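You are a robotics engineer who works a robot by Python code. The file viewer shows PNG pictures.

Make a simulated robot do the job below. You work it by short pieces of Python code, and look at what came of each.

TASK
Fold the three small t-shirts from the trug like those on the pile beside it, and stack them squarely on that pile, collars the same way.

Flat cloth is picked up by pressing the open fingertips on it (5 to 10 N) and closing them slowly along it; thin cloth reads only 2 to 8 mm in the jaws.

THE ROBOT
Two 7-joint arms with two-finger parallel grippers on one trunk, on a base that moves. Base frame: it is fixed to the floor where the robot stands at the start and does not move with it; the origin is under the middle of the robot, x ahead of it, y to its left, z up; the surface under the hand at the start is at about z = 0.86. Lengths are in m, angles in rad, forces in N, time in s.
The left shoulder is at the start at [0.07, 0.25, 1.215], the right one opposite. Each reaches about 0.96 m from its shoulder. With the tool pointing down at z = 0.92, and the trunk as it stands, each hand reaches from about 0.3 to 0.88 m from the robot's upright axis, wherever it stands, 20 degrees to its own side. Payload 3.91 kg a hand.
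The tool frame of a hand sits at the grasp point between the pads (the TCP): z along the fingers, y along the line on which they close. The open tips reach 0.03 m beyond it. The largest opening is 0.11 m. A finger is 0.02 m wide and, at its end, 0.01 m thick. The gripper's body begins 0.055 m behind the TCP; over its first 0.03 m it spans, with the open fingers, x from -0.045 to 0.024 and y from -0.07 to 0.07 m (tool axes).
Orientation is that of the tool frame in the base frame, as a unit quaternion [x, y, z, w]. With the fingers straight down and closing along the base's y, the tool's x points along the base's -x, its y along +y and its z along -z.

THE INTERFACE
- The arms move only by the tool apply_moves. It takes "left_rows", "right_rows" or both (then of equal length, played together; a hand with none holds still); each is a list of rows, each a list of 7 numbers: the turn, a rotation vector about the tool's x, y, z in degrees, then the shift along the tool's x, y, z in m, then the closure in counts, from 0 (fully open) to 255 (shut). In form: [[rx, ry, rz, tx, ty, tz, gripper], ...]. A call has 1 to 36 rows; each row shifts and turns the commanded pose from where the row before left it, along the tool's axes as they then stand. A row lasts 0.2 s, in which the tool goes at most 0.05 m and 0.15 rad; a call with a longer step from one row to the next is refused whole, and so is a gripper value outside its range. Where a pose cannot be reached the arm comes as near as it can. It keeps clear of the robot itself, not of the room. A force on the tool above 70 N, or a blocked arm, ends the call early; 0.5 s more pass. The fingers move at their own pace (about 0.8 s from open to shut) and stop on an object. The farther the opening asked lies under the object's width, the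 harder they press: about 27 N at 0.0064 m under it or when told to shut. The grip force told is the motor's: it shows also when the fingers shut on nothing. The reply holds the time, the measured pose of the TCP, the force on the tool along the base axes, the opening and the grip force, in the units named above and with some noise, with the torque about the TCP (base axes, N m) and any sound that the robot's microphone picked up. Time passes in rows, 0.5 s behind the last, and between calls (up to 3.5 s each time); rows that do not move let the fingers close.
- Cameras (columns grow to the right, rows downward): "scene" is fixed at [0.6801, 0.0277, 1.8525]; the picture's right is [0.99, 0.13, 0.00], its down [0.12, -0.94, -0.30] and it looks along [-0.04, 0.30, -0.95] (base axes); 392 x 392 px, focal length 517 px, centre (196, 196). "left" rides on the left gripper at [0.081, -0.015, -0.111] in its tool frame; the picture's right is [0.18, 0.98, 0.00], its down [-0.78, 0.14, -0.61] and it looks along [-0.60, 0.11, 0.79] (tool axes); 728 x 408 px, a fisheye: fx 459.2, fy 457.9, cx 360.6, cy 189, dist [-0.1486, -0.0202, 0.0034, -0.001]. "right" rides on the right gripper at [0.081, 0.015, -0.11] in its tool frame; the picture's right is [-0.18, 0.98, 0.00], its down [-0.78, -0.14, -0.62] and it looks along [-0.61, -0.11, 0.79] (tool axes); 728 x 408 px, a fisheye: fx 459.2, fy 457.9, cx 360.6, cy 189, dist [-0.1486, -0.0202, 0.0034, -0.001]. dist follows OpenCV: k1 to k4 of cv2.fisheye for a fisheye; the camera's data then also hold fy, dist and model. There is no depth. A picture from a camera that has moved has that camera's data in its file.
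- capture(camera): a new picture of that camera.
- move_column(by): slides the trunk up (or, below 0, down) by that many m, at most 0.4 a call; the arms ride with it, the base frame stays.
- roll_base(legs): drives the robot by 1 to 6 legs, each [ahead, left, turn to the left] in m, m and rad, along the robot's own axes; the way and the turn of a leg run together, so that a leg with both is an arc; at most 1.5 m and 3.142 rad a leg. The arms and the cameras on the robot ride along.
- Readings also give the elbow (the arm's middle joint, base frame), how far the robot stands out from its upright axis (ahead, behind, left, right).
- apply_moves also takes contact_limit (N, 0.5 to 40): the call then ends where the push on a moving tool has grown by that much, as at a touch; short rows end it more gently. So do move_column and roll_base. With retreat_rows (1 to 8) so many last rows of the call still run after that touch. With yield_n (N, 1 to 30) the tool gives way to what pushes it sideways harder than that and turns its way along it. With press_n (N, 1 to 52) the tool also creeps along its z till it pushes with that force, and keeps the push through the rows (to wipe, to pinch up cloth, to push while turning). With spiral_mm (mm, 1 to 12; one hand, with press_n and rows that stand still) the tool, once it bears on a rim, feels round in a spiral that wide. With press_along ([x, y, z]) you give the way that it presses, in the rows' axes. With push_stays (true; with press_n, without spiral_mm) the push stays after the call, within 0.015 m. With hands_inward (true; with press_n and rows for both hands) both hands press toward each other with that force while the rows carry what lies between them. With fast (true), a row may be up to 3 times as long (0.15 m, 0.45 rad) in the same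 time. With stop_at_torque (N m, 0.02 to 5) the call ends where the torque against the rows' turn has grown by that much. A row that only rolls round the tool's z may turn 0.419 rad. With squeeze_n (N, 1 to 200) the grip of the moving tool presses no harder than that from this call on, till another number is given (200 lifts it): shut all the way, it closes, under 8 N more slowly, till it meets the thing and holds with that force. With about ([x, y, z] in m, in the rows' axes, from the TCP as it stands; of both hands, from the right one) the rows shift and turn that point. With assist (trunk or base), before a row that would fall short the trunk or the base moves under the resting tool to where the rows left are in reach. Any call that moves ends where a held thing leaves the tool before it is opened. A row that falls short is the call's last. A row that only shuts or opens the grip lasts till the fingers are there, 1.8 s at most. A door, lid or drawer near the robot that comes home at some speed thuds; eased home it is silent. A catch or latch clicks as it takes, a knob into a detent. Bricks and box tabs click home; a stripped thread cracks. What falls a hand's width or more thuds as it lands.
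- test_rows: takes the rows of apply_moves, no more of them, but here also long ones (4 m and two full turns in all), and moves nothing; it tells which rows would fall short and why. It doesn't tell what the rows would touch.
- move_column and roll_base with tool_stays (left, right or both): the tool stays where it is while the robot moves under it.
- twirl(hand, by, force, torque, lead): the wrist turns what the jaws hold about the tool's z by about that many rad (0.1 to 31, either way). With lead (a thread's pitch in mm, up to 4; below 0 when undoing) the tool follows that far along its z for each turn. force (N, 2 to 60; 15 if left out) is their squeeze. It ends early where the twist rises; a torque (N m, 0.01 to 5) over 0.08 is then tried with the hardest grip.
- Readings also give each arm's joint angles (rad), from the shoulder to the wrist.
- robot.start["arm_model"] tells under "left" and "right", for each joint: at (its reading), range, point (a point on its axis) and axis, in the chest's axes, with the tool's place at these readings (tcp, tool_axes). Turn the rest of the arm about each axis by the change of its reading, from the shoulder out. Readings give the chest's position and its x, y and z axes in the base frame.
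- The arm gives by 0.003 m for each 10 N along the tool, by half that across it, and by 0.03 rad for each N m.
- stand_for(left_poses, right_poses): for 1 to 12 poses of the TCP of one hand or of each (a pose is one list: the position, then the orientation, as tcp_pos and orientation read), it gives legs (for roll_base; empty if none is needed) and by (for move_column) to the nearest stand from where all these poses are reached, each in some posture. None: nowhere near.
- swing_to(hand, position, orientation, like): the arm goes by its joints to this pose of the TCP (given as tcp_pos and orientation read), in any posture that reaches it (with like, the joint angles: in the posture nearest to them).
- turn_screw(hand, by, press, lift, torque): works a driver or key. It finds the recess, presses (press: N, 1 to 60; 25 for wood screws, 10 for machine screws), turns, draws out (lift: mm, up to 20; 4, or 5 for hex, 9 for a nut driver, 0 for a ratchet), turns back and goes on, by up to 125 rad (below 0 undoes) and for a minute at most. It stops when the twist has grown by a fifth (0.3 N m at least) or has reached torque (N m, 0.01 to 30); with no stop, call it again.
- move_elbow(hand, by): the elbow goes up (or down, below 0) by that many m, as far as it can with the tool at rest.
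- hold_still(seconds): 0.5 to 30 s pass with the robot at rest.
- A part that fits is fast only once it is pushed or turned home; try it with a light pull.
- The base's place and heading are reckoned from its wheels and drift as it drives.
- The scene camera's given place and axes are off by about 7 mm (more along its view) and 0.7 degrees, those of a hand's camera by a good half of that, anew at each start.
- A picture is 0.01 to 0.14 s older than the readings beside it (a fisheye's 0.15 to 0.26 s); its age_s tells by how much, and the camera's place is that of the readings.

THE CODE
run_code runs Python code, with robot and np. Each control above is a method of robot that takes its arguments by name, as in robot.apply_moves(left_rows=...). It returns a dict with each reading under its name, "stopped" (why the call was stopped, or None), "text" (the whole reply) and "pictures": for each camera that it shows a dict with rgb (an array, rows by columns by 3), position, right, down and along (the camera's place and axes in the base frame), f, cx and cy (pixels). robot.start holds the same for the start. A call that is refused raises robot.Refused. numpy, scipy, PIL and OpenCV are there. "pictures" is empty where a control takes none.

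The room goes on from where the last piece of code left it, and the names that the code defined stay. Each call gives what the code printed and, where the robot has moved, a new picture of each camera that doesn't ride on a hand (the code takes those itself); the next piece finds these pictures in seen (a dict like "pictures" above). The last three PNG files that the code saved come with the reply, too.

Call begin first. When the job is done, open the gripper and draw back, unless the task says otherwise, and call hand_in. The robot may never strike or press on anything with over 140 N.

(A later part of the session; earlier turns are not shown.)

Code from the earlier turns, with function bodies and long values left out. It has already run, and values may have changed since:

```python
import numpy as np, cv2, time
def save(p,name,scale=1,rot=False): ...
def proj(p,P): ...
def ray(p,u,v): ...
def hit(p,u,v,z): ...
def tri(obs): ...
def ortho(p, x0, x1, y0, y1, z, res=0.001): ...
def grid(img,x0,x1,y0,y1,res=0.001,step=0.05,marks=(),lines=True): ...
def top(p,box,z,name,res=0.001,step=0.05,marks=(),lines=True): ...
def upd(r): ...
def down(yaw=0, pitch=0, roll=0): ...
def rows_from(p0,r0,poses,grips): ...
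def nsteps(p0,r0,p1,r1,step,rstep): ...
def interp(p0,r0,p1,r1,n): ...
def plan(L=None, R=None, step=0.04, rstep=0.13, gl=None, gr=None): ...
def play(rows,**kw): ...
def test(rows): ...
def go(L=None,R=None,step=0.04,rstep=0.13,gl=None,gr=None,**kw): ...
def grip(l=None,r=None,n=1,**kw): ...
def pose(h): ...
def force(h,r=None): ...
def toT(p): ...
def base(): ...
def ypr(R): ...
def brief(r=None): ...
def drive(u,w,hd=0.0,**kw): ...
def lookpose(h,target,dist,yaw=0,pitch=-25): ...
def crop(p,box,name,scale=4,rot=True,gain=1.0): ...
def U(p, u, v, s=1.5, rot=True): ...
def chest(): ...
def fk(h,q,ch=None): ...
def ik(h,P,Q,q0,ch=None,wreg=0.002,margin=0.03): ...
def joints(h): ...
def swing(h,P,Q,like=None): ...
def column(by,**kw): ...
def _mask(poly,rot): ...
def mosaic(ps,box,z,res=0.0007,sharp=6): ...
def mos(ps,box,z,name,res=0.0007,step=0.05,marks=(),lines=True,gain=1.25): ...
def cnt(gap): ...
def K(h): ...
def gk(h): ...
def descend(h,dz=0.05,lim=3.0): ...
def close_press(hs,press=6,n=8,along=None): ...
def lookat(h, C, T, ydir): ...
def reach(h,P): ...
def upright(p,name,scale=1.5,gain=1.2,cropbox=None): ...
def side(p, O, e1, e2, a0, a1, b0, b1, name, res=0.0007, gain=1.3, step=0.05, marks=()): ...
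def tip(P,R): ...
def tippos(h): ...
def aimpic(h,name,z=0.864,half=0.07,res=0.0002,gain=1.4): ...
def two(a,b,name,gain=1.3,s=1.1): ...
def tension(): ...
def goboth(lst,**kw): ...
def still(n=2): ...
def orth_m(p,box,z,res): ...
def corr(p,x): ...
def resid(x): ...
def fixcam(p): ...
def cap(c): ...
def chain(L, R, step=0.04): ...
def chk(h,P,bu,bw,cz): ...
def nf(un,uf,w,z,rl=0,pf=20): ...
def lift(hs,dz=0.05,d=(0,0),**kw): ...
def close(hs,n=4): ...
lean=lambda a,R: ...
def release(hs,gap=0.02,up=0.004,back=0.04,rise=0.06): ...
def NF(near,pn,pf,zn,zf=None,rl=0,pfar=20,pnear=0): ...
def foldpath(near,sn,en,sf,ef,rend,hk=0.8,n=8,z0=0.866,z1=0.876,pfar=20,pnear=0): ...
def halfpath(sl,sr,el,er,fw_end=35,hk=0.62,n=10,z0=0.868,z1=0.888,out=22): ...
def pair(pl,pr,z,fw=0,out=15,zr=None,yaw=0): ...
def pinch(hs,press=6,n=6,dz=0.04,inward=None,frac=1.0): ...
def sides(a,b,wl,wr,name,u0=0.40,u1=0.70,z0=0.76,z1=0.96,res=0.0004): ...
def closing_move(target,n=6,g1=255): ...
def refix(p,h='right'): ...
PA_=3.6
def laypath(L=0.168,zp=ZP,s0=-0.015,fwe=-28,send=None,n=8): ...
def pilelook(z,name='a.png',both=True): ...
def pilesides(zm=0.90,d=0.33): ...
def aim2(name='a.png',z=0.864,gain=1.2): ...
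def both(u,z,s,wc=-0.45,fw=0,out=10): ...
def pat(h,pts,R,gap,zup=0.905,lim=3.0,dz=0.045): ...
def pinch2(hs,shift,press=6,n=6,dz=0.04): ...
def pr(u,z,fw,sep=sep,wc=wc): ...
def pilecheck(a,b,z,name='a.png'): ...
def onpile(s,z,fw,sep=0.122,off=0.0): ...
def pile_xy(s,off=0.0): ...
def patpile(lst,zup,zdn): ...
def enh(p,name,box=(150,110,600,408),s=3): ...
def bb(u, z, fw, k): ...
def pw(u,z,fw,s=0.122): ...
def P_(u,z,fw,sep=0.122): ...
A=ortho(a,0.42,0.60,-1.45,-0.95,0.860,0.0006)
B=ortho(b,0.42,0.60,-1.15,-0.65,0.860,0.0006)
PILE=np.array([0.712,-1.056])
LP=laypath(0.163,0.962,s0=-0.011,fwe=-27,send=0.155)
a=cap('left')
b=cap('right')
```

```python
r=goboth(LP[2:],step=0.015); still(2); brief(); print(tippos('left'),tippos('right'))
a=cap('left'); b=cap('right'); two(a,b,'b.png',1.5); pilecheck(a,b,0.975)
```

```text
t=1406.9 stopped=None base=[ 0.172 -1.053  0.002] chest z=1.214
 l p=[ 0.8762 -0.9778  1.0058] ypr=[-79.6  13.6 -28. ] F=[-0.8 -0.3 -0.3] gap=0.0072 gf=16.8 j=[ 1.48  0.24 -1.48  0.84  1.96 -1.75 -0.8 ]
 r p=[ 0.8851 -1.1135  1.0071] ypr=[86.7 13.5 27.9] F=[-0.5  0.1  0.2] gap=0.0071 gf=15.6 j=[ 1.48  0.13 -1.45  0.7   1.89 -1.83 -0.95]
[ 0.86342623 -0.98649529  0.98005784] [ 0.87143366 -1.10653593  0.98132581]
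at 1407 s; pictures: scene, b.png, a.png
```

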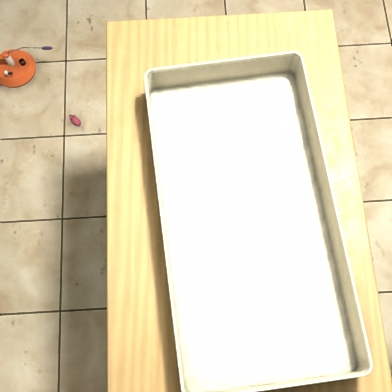

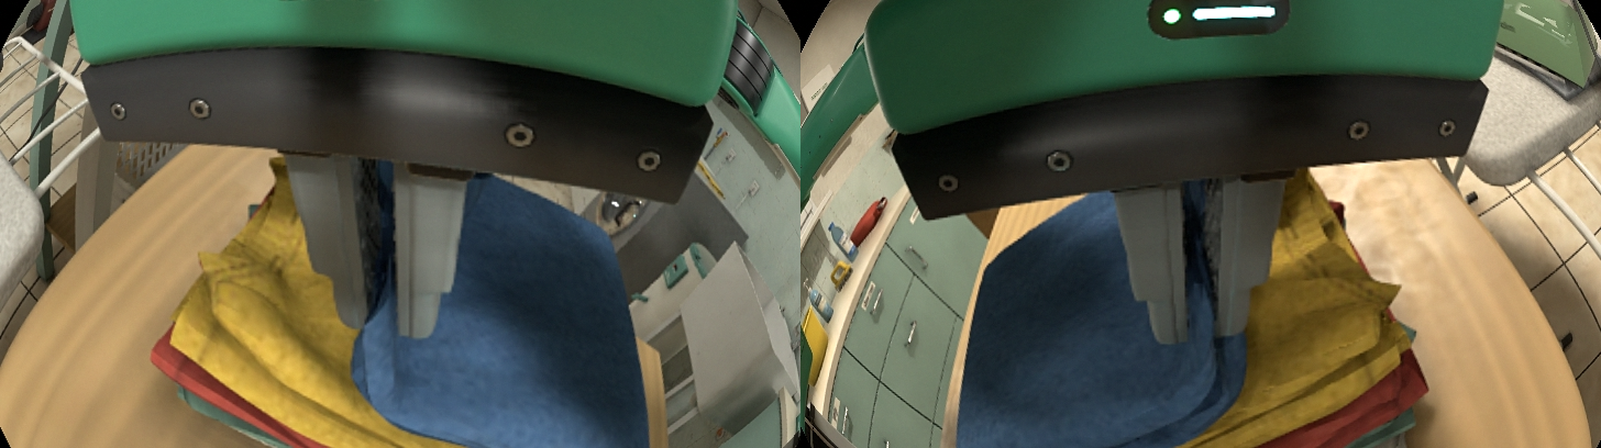

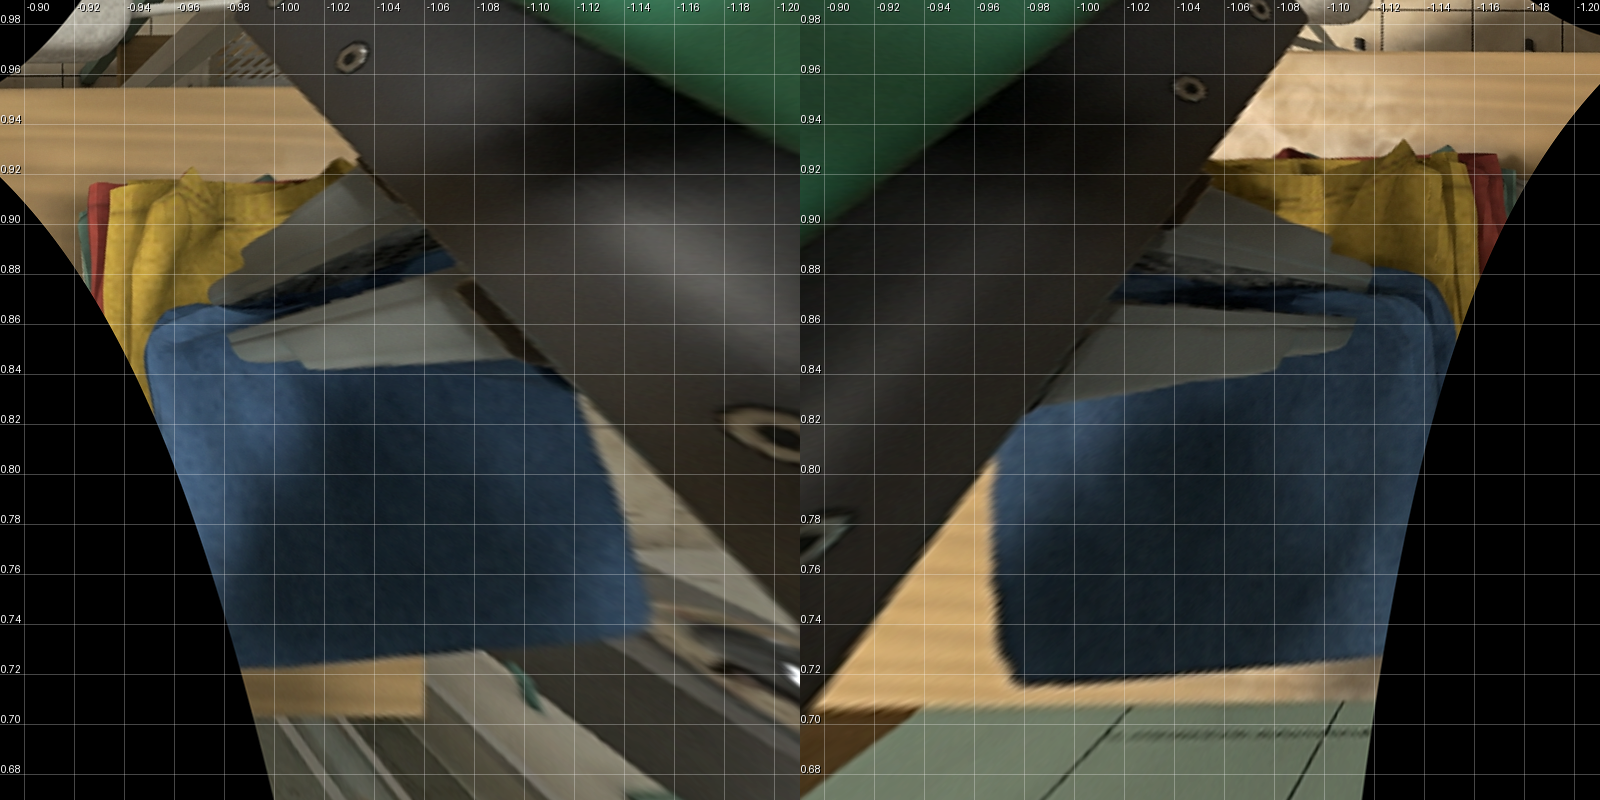

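```python
zp=0.962
W=[onpile(0.187,zp+0.030,-18),onpile(0.25,zp+0.037,-6),onpile(0.25,zp+0.10,0)]
print(test(plan(L=[p for p,q in W],R=[q for p,q in W],step=0.03)))
goboth([onpile(0.156,zp+0.023,-27)],step=0.005)
grip(l=cnt(0.024),r=cnt(0.024)); still(1)
goboth(W[:2],step=0.01,force=True); still(1); a=cap('left'); b=cap('right'); two(a,b,'b.png',1.5); brief()
```

```text
every row is in reach
t=1417.1 stopped=None base=[ 0.172 -1.053  0.002] chest z=1.208
 l p=[ 0.9591 -0.9712  1.028 ] ypr=[-85.2  14.5  -6.2] F=[ 0.  -0.9 -0.5] gap=0.0239 gf=0.1 j=[ 1.57  0.18 -1.54  0.71  1.81 -1.53 -0.97]
 r p=[ 0.9686 -1.1089  1.0272] ypr=[92.  15.1  5.9] F=[ 0.  -0.3  0.2] gap=0.0248 gf=0.1 j=[ 1.56  0.06 -1.49  0.54  1.78 -1.58 -1.14]
at 1417 s; pictures: scene, b.png
```

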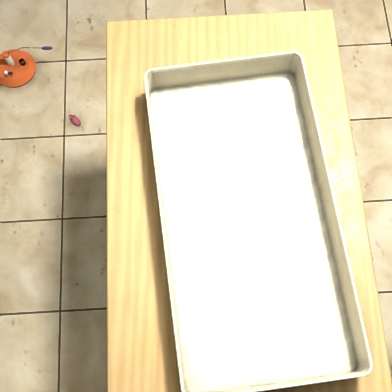

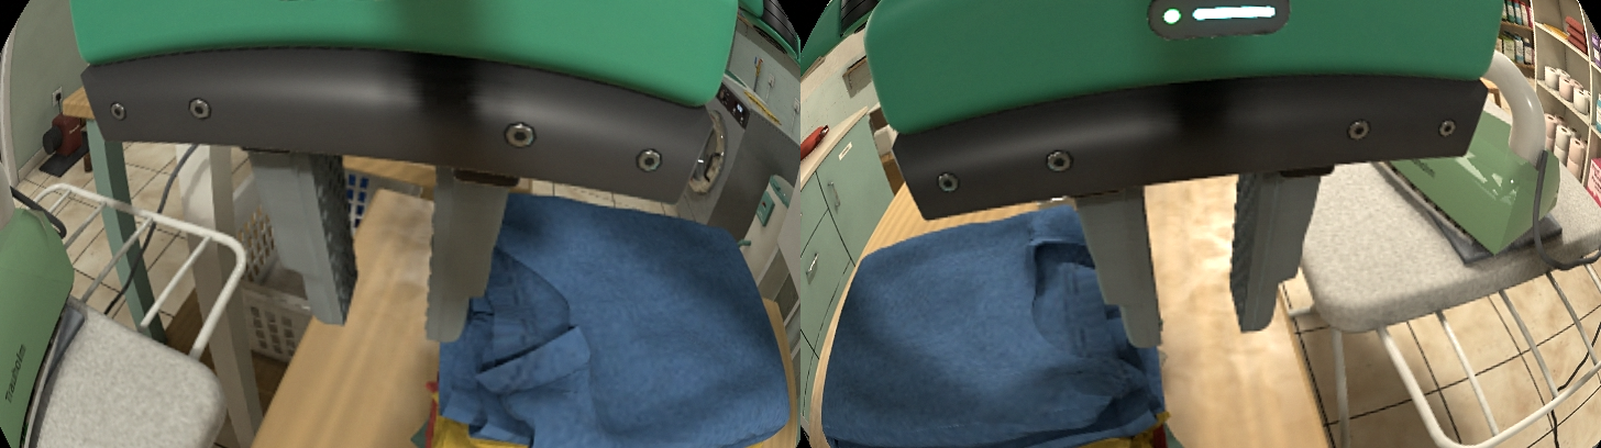

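```python
goboth([W[2],onpile(0.18,1.15,0,0.2)],step=0.03)
p=pilelook(0.975); brief()
im=np.clip(np.asarray(p['rgb'])[::-1,::-1][130:408,170:560]*1.6,0,255); save(im,'b.png',3)
```

```text
t=1425.8 stopped=None base=[ 0.172 -1.053  0.002] chest z=1.209
 l p=[ 0.6495 -0.7198  1.2515] ypr=[-0.3  0.2 -0. ] F=[0.1 0.1 0.8] gap=0.1101 gf=0.1 j=[ 2.1   1.09 -1.57  1.93  1.98 -1.91  0.91]
 r p=[ 0.8029 -1.0244  1.3375] ypr=[  0.2 -19.9   0. ] F=[ 0.  -0.4 -0.2] gap=0.1098 gf=0.0 j=[ 2.26 -0.18 -2.35  0.61  2.85 -2.    0.65]
at 1426 s; pictures: scene, a.png, b.png
```

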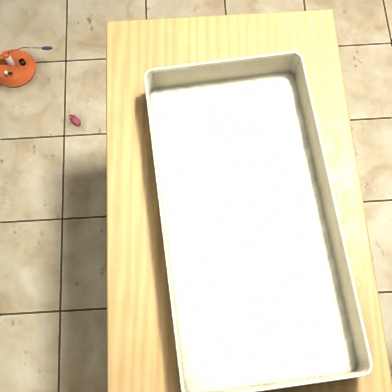

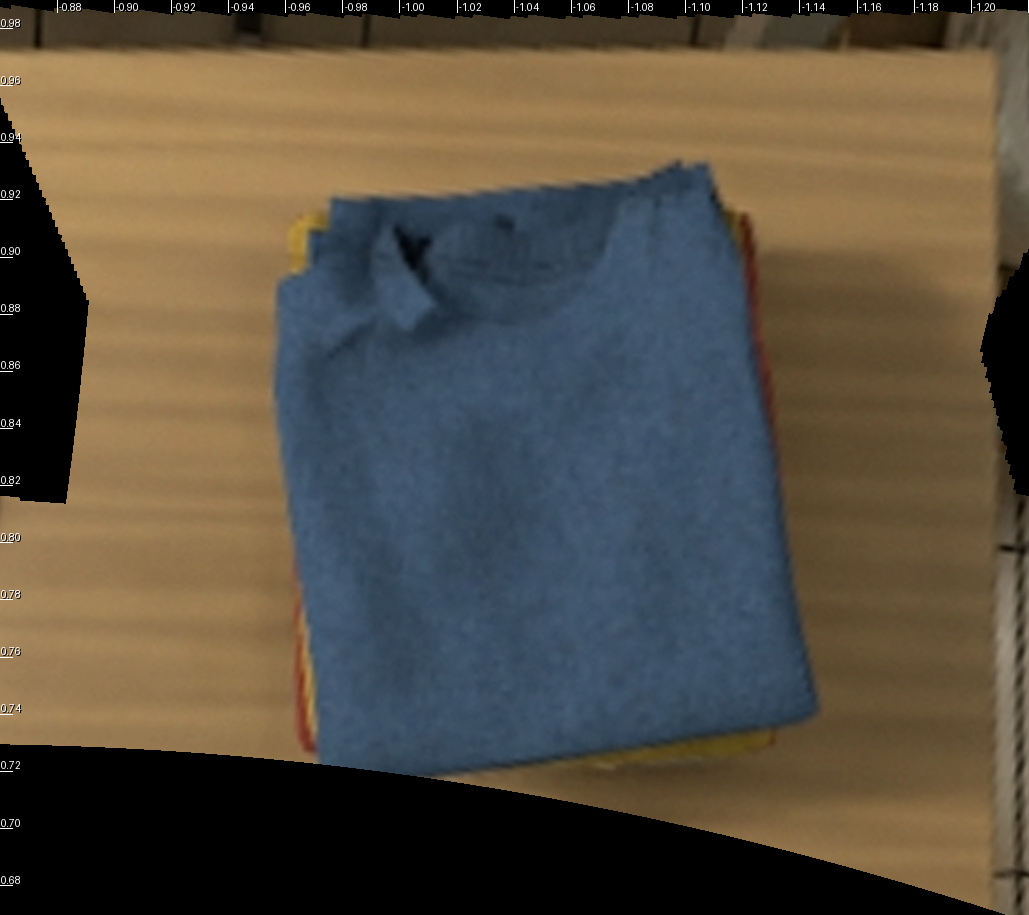

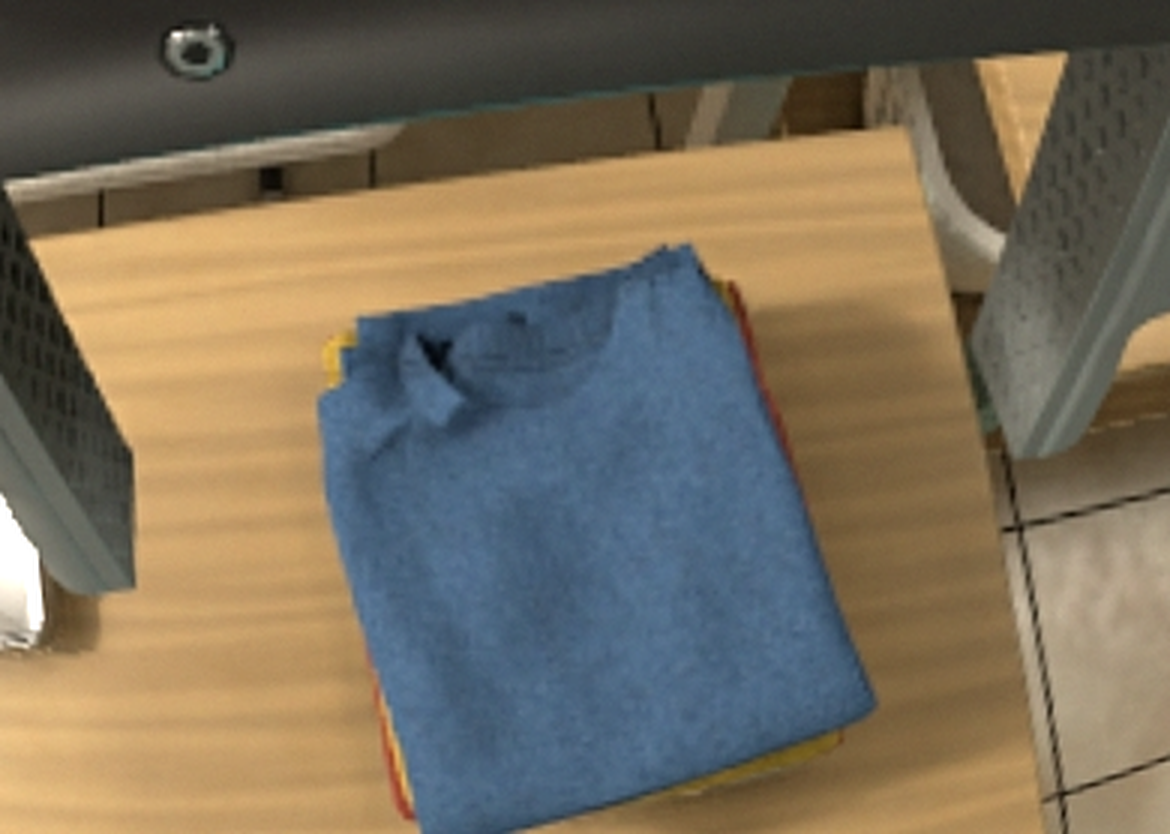

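```python
a,b=pilesides(0.925,0.33); brief()
```

```text
every row is in reach [ 0.82523554 -0.78297762  1.01543312] [ 0.56233483 -1.04523554  1.01619917]
t=1430.5 stopped=None base=[ 0.172 -1.053  0.002] chest z=1.209
 l p=[ 0.8251 -0.7824  1.0127] ypr=[-89.6  39.6  -0.4] F=[-0.3 -0.3  0.9] gap=0.1101 gf=0.1 j=[ 1.44  0.94 -1.5   1.47  2.13 -1.21 -1.17]
 r p=[ 0.5648 -1.0457  1.0167] ypr=[ 0.1 40.   0. ] F=[ 0.4 -0.1 -1.3] gap=0.1098 gf=0.0 j=[ 2.35 -0.17 -2.2   2.38  1.13 -1.08  2.63]
at 1431 s; pictures: scene, b.png, c.png
```

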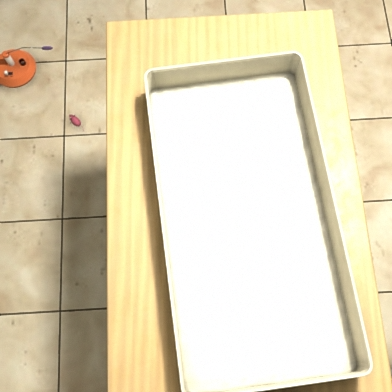

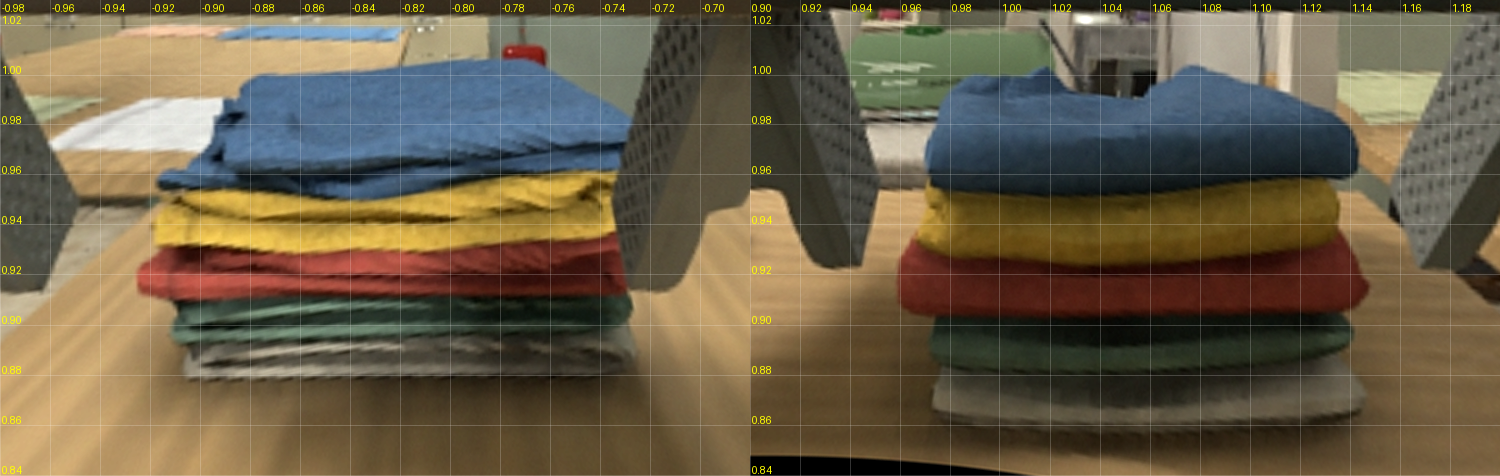

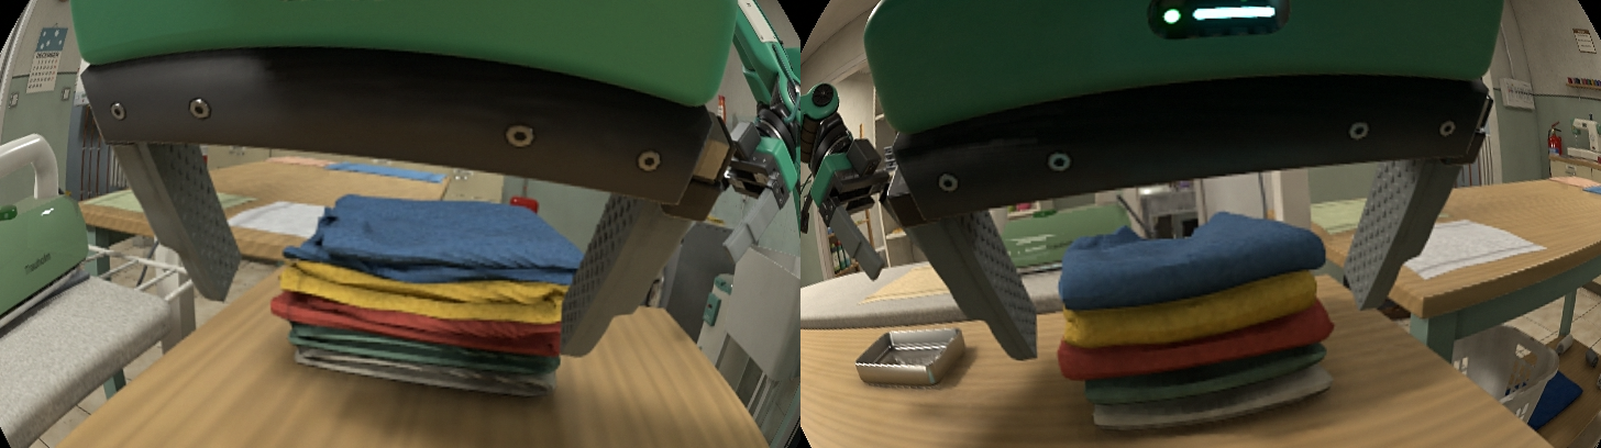

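```python
go(R=(np.array([0.58,-1.15,1.15]),down(0,15)))
T_=[0.89,-1.0,0.975]
P1=lookpose('left',T_,0.26,-90,5); P2=lookpose('left',T_,0.26,0,0); print(P1[0],P2[0])
W=[(np.array([0.85,-0.85,1.10]),down(-90,20)),P1]; print(test(plan(L=W+[P2])))
go(L=W); still(1); a=cap('left'); go(L=P2); still(1); b=cap('left')
bx=(0.83,0.96,-1.08,-0.93)
rows=[]
for z in (0.975,0.987):
    rows.append(np.concatenate([np.asarray(grid(np.clip(ortho(x,*bx,z,0.00025)*2.0,0,255).astype(np.uint8),*bx,0.00025,0.02)) for x in(a,b)],1))
save(np.concatenate(rows,0),'a.png'); two(a,b,'b.png',1.8)
```

```text
[ 0.889428   -0.94901411  1.08914491] [ 0.84915651 -1.000572    1.09315427]
every row is in reach
at 1439 s; pictures: scene, a.png, b.png
```

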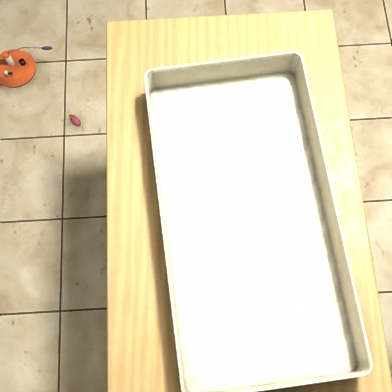

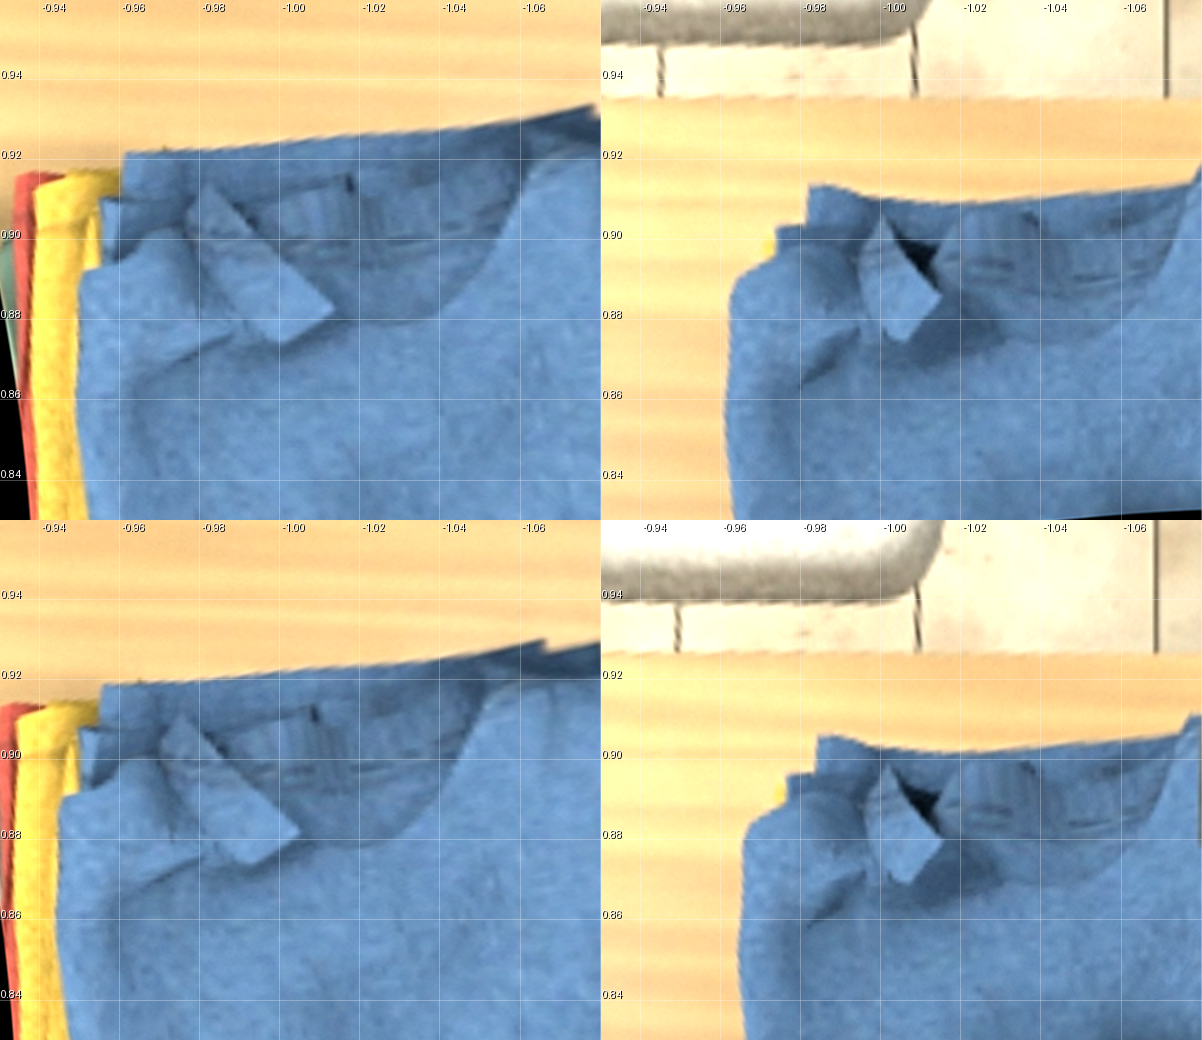

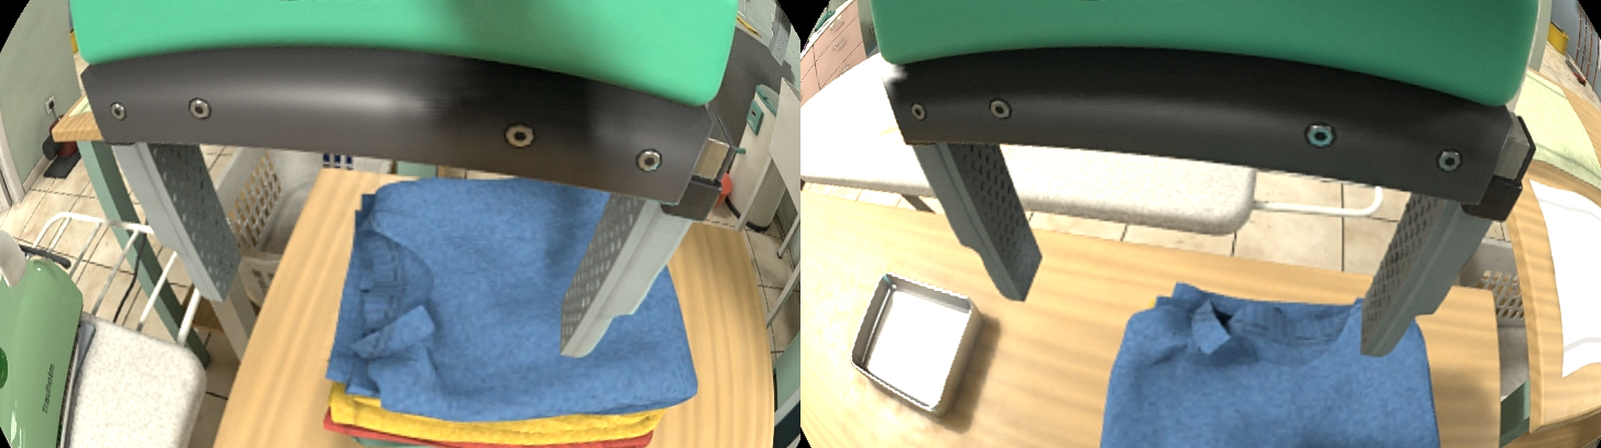

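```python
Rq=down(3.6,-8); w0=-0.995
W=[tip([0.852,w0,0.99],Rq),tip([0.852,w0,0.964],Rq),tip([0.885,w0+0.002,0.958],Rq),tip([0.912,w0+0.004,0.951],Rq)]
print(test(plan(L=W)))
go(L=W[0],gl=cnt(0.010)); go(L=W[1],step=0.008); still(1); a=cap('left')
go(L=W[2:],step=0.006); still(1); b=cap('left'); print(force('left'))
go(L=tip([0.916,w0+0.004,0.995],Rq),step=0.012)
two(a,b,'b.png',1.8)
go(L=P1,gl=0); still(1); a=cap('left'); go(L=P2); still(1); b=cap('left'); two(a,b,'a.png',1.8)
```

```text
every row is in reach
[0.33142358 0.14198032 0.3       ]
at 1452 s; pictures: scene, b.png, a.png
```

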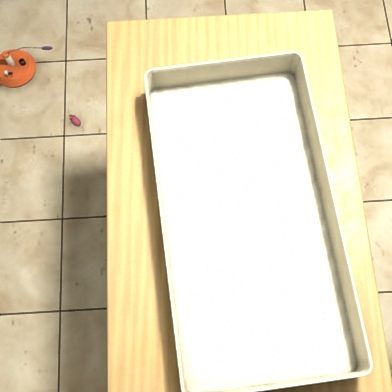

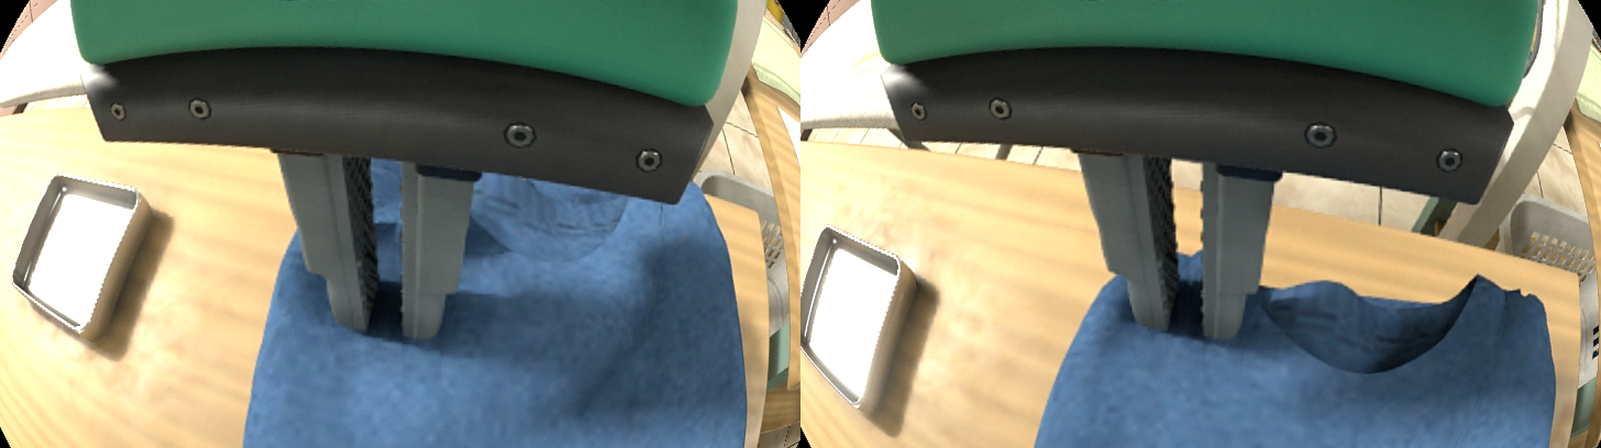

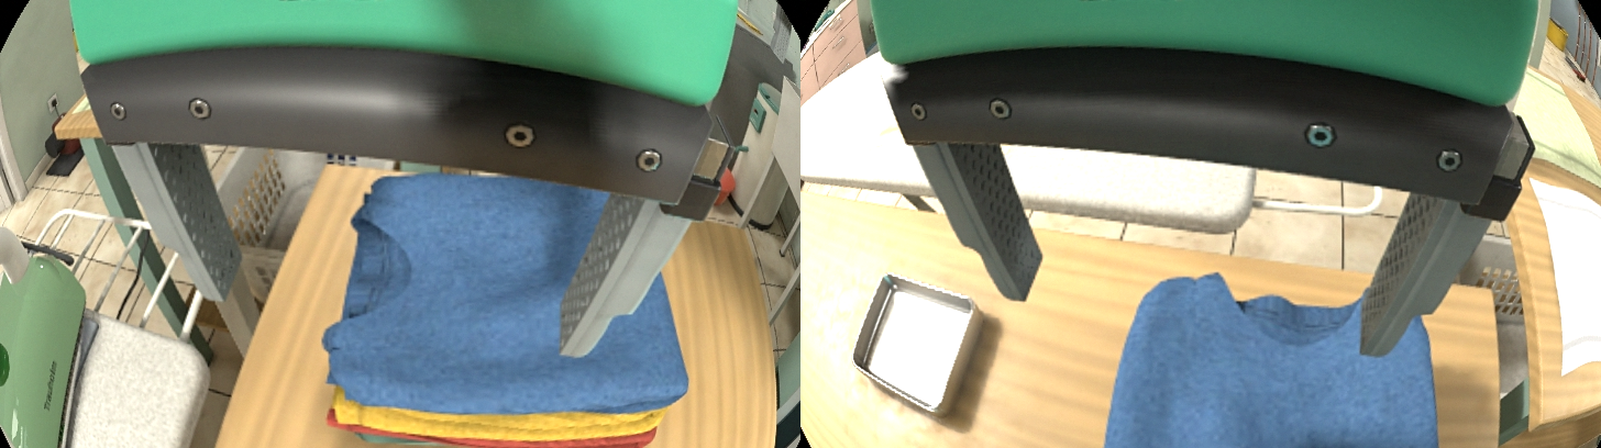

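```python
go(L=(np.array([0.78,-0.85,1.18]),down(-10,0)))
p=pilelook(0.968)
a,b=pilesides(0.925,0.35); brief()
```

```text
every row is in reach [ 0.8240377  -0.76446723  1.0229118 ] [ 0.54382444 -1.0440377   1.02367785]
t=1463.9 stopped=None base=[ 0.172 -1.053  0.002] chest z=1.209
 l p=[ 0.8233 -0.7645  1.0253] ypr=[-89.5  40.2  -0.4] F=[0.  0.1 0.1] gap=0.1095 gf=0.1 j=[ 1.54  0.97 -1.62  1.46  2.22 -1.2  -1.22]
 r p=[ 0.547  -1.0473  1.0228] ypr=[ 0.4 40.1 -0.3] F=[ 0.6 -0.6  0. ] gap=0.1098 gf=0.0 j=[ 2.39 -0.19 -2.16  2.41  1.17 -1.09  2.66]
at 1464 s; pictures: scene, a.png, b.png, c.png
```

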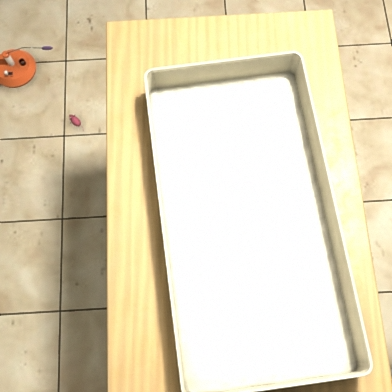

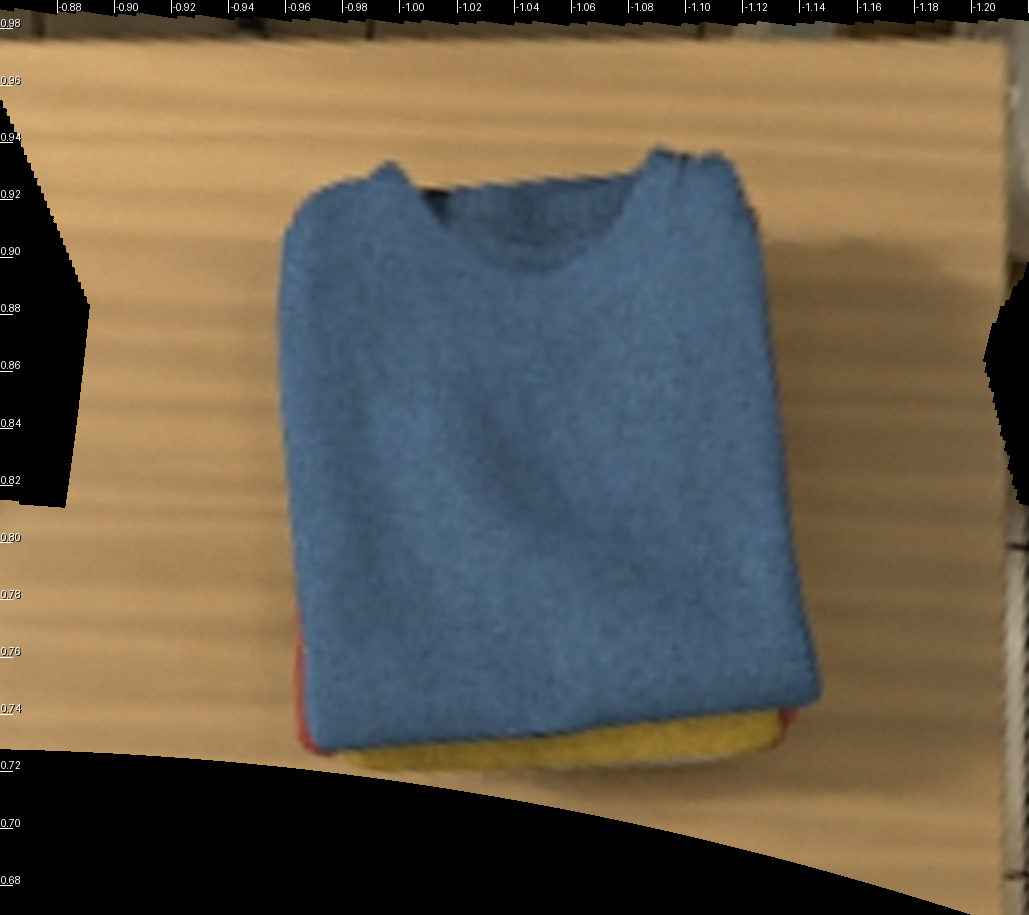

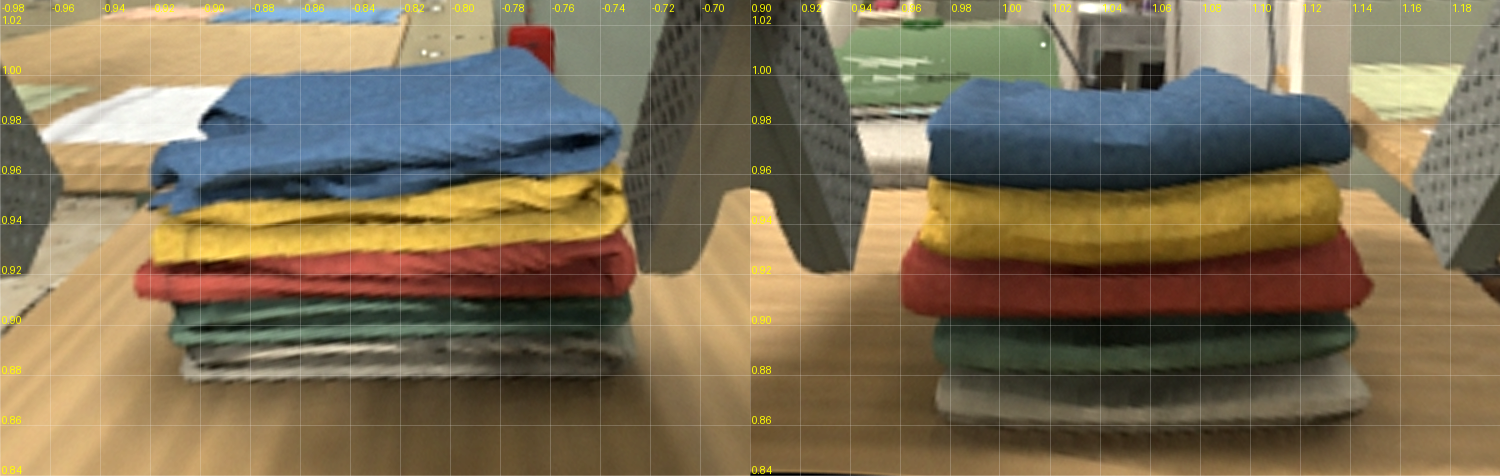

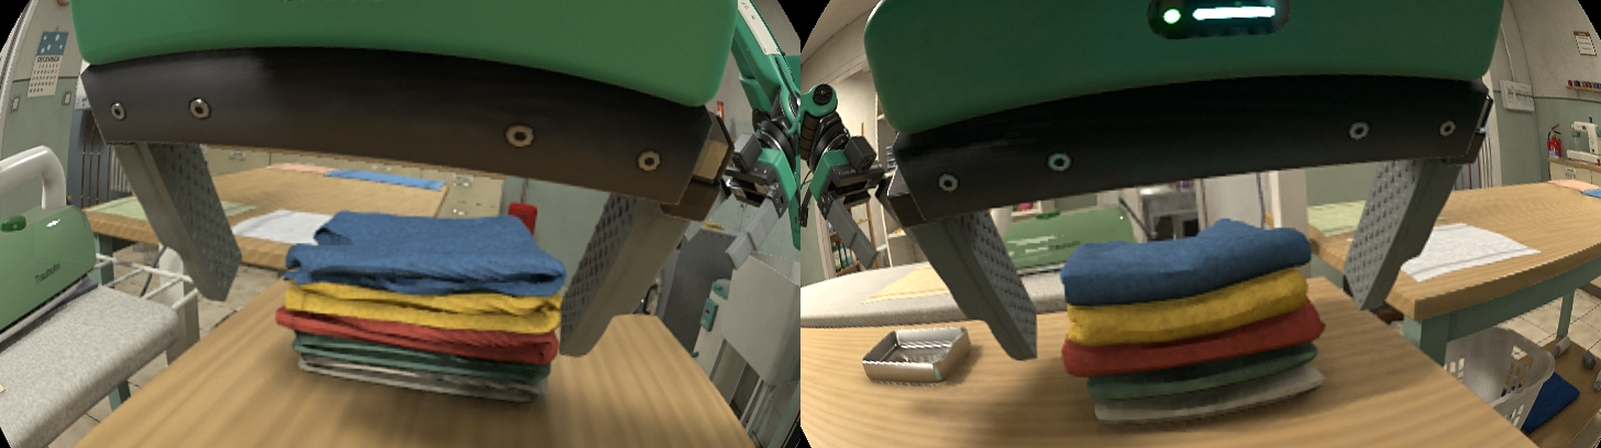

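```python
go(L=(np.array([0.72,-0.72,1.15]),down(-40,10)),R=(np.array([0.66,-1.05,1.13]),down(0,15)))
e=np.array([np.cos(np.radians(4)),np.sin(np.radians(4))]); c=PILE+0.045*e+[0,0.001]
Rq=down(4,0)
for gp in (0.10,0.035):
    go(R=tip([c[0],c[1],1.015],Rq),gr=cnt(gp)); still(1)
    r=go(R=tip([c[0],c[1],0.945],Rq),step=0.005,contact_limit=1.5); print(r['stopped'] is not None,np.round(tippos('right'),4),np.round(force('right'),1))
    go(R=tip([c[0],c[1],1.015],Rq),step=0.01)
go(R=tip([c[0],c[1],1.10],Rq))
p=pilelook(0.966)
a,b=pilesides(0.925,0.35); brief()
```

```text
STOPPED: stopped in row 14 (right hand): the force on the tool changed by as much as was asked; the commanded pose now lies on the row's line, as far along as the tool got
True [ 0.7558 -1.0514  0.9505] [-0.4 -0.2  2. ]
STOPPED: stopped in row 15 (right hand): the force on the tool changed by as much as was asked; the commanded pose now lies on the row's line, as far along as the tool got
True [ 0.7569 -1.0498  0.9451] [ 0.8 -0.   1.2]
every row is in reach [ 0.8240377  -0.76446723  1.0229118 ] [ 0.54382444 -1.0440377   1.02367785]
t=1492.7 stopped=None base=[ 0.172 -1.053  0.002] chest z=1.210
 l p=[ 0.8252 -0.7635  1.0222] ypr=[-89.9  39.9   0.3] F=[ 0.2  0.4 -0.4] gap=0.1095 gf=0.1 j=[ 1.56  0.97 -1.66  1.46  2.22 -1.18 -1.24]
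 r p=[ 0.5453 -1.0435  1.0213] ypr=[-0.3 40.1 -0. ] F=[-0.5 -0.1 -0.4] gap=0.1099 gf=0.1 j=[ 2.37 -0.18 -2.14  2.4   1.17 -1.12  2.66]
at 1493 s; pictures: scene, a.png, b.png, c.png
```

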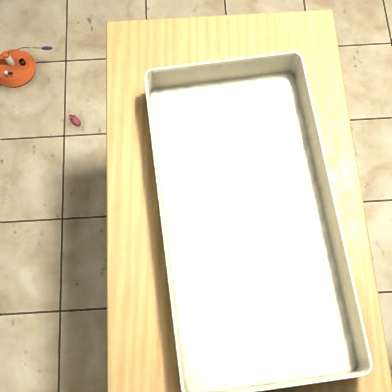

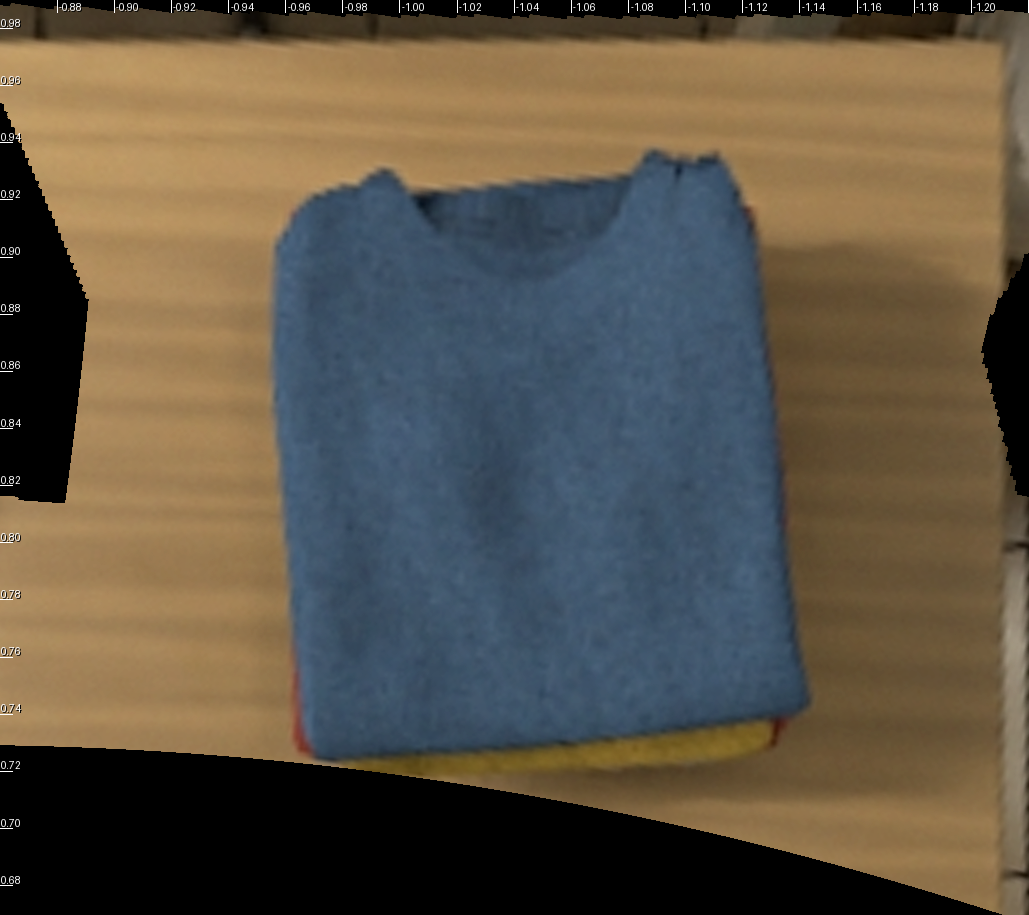

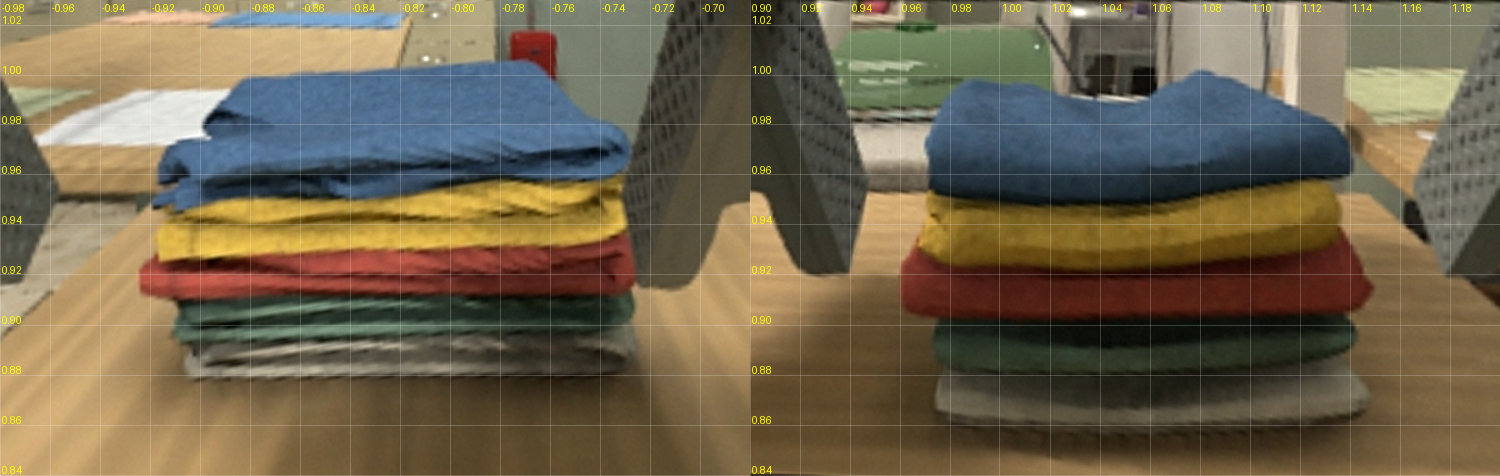

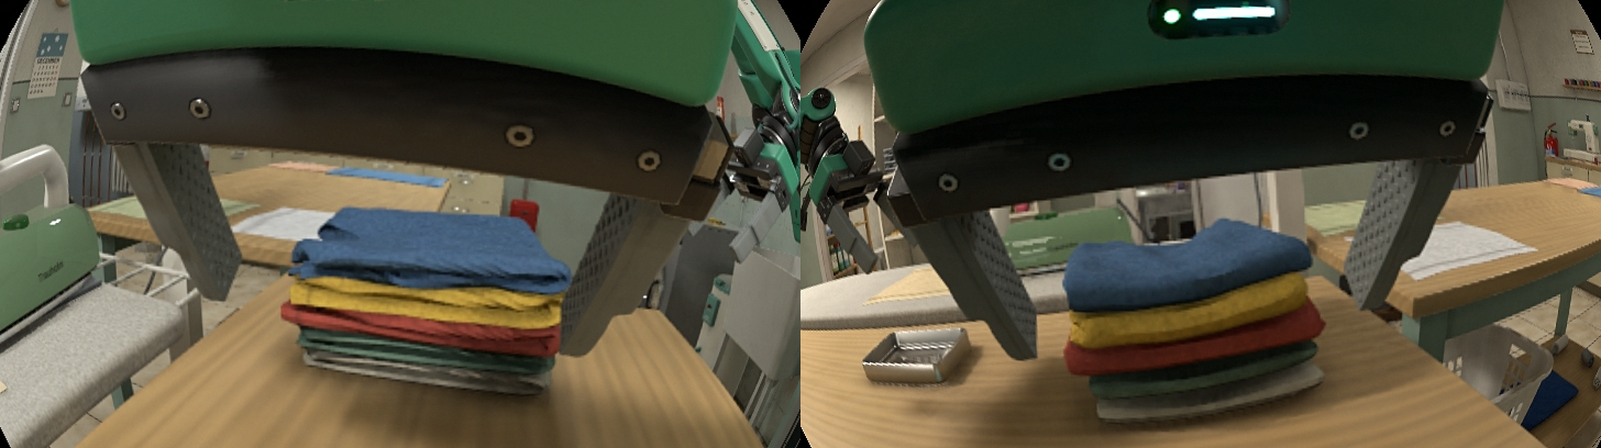

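```python
go(L=(np.array([0.85,-0.78,1.12]),down(-100,25)),R=(np.array([0.58,-1.15,1.18]),down(0,10)))
Pf=lookpose('left',[0.91,-1.04,0.93],0.33,-125,22); t=test(plan(L=Pf)); print(Pf[0],t)
if 'every' in t: go(L=Pf)
still(1); a=cap('left')
go(L=(np.array([0.78,-0.80,1.16]),down(-70,10)))
go(L=(np.array([0.64,-0.80,1.22]),down(0,0)),R=(np.array([0.62,-1.20,1.22]),down(0,0)),gl=0,gr=0)
drive(0.03,-1.053)
r=upd(robot.hold_still(seconds=3)); brief()
b=cap('right'); two(a,b,'a.png',1.5)
```

```text
[ 0.98390721 -0.92614299  1.06916485] left hand would fall short: row 6 (row 6: the arm is stretched; short by 0.015 m and 0.035 rad; no clear posture reaches the last pose from here; it does with the base 0.1 m ahead and 0.0 to the left; it does with the tool turned by [0.192, -0.471, 0.14] rad about the base axes; with assist the robot looks for a place from which the rows are in reach)
t=1504.8 stopped=None base=[ 2.900e-02 -1.055e+00  1.000e-03] chest z=1.211
 l p=[ 0.4927 -0.8014  1.2191] ypr=[-0.1 -0.1  0. ] F=[-0.1  0.4 -0.6] gap=0.1095 gf=0.1 j=[ 2.33  0.94 -1.92  2.04  2.08 -1.63  1.03]
 r p=[ 0.4744 -1.2011  1.22  ] ypr=[ 0.2 -0.2  0.1] F=[-0.3  0.2  0. ] gap=0.1099 gf=0.1 j=[ 2.48  0.64 -2.06  2.05  2.25 -1.39  1.16]
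at 1505 s; pictures: scene, a.png
```

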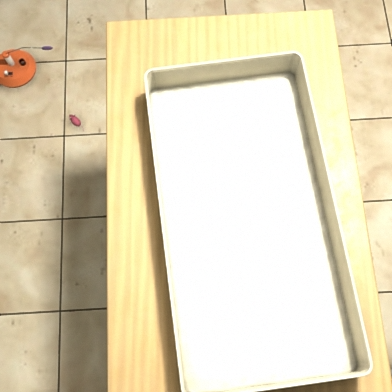

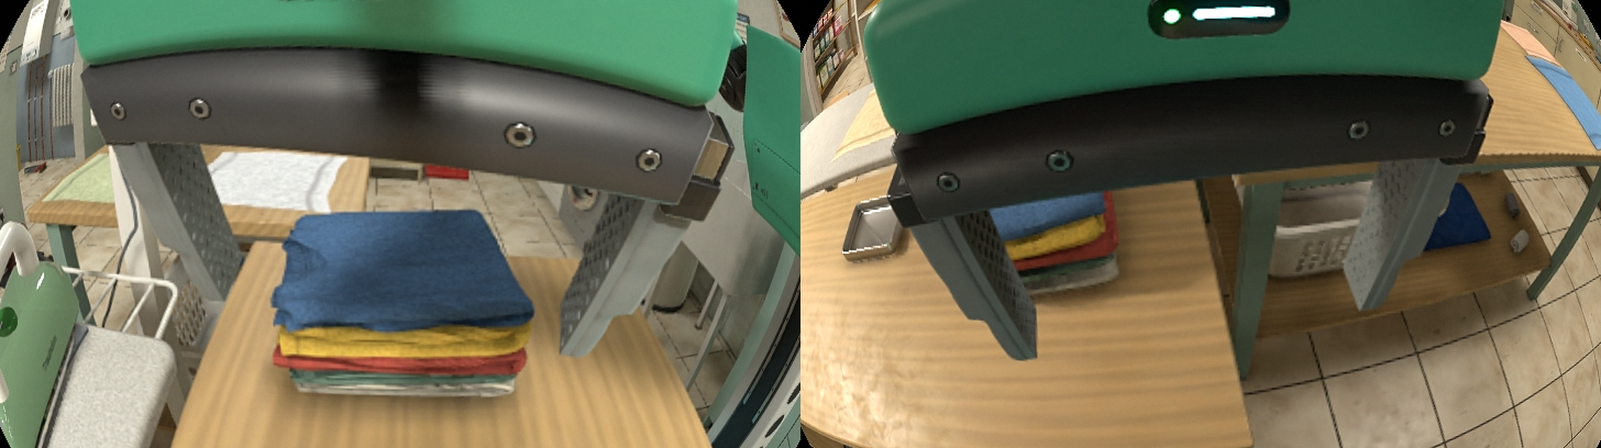

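Request:
hand_in()

```text
Handed in.
```

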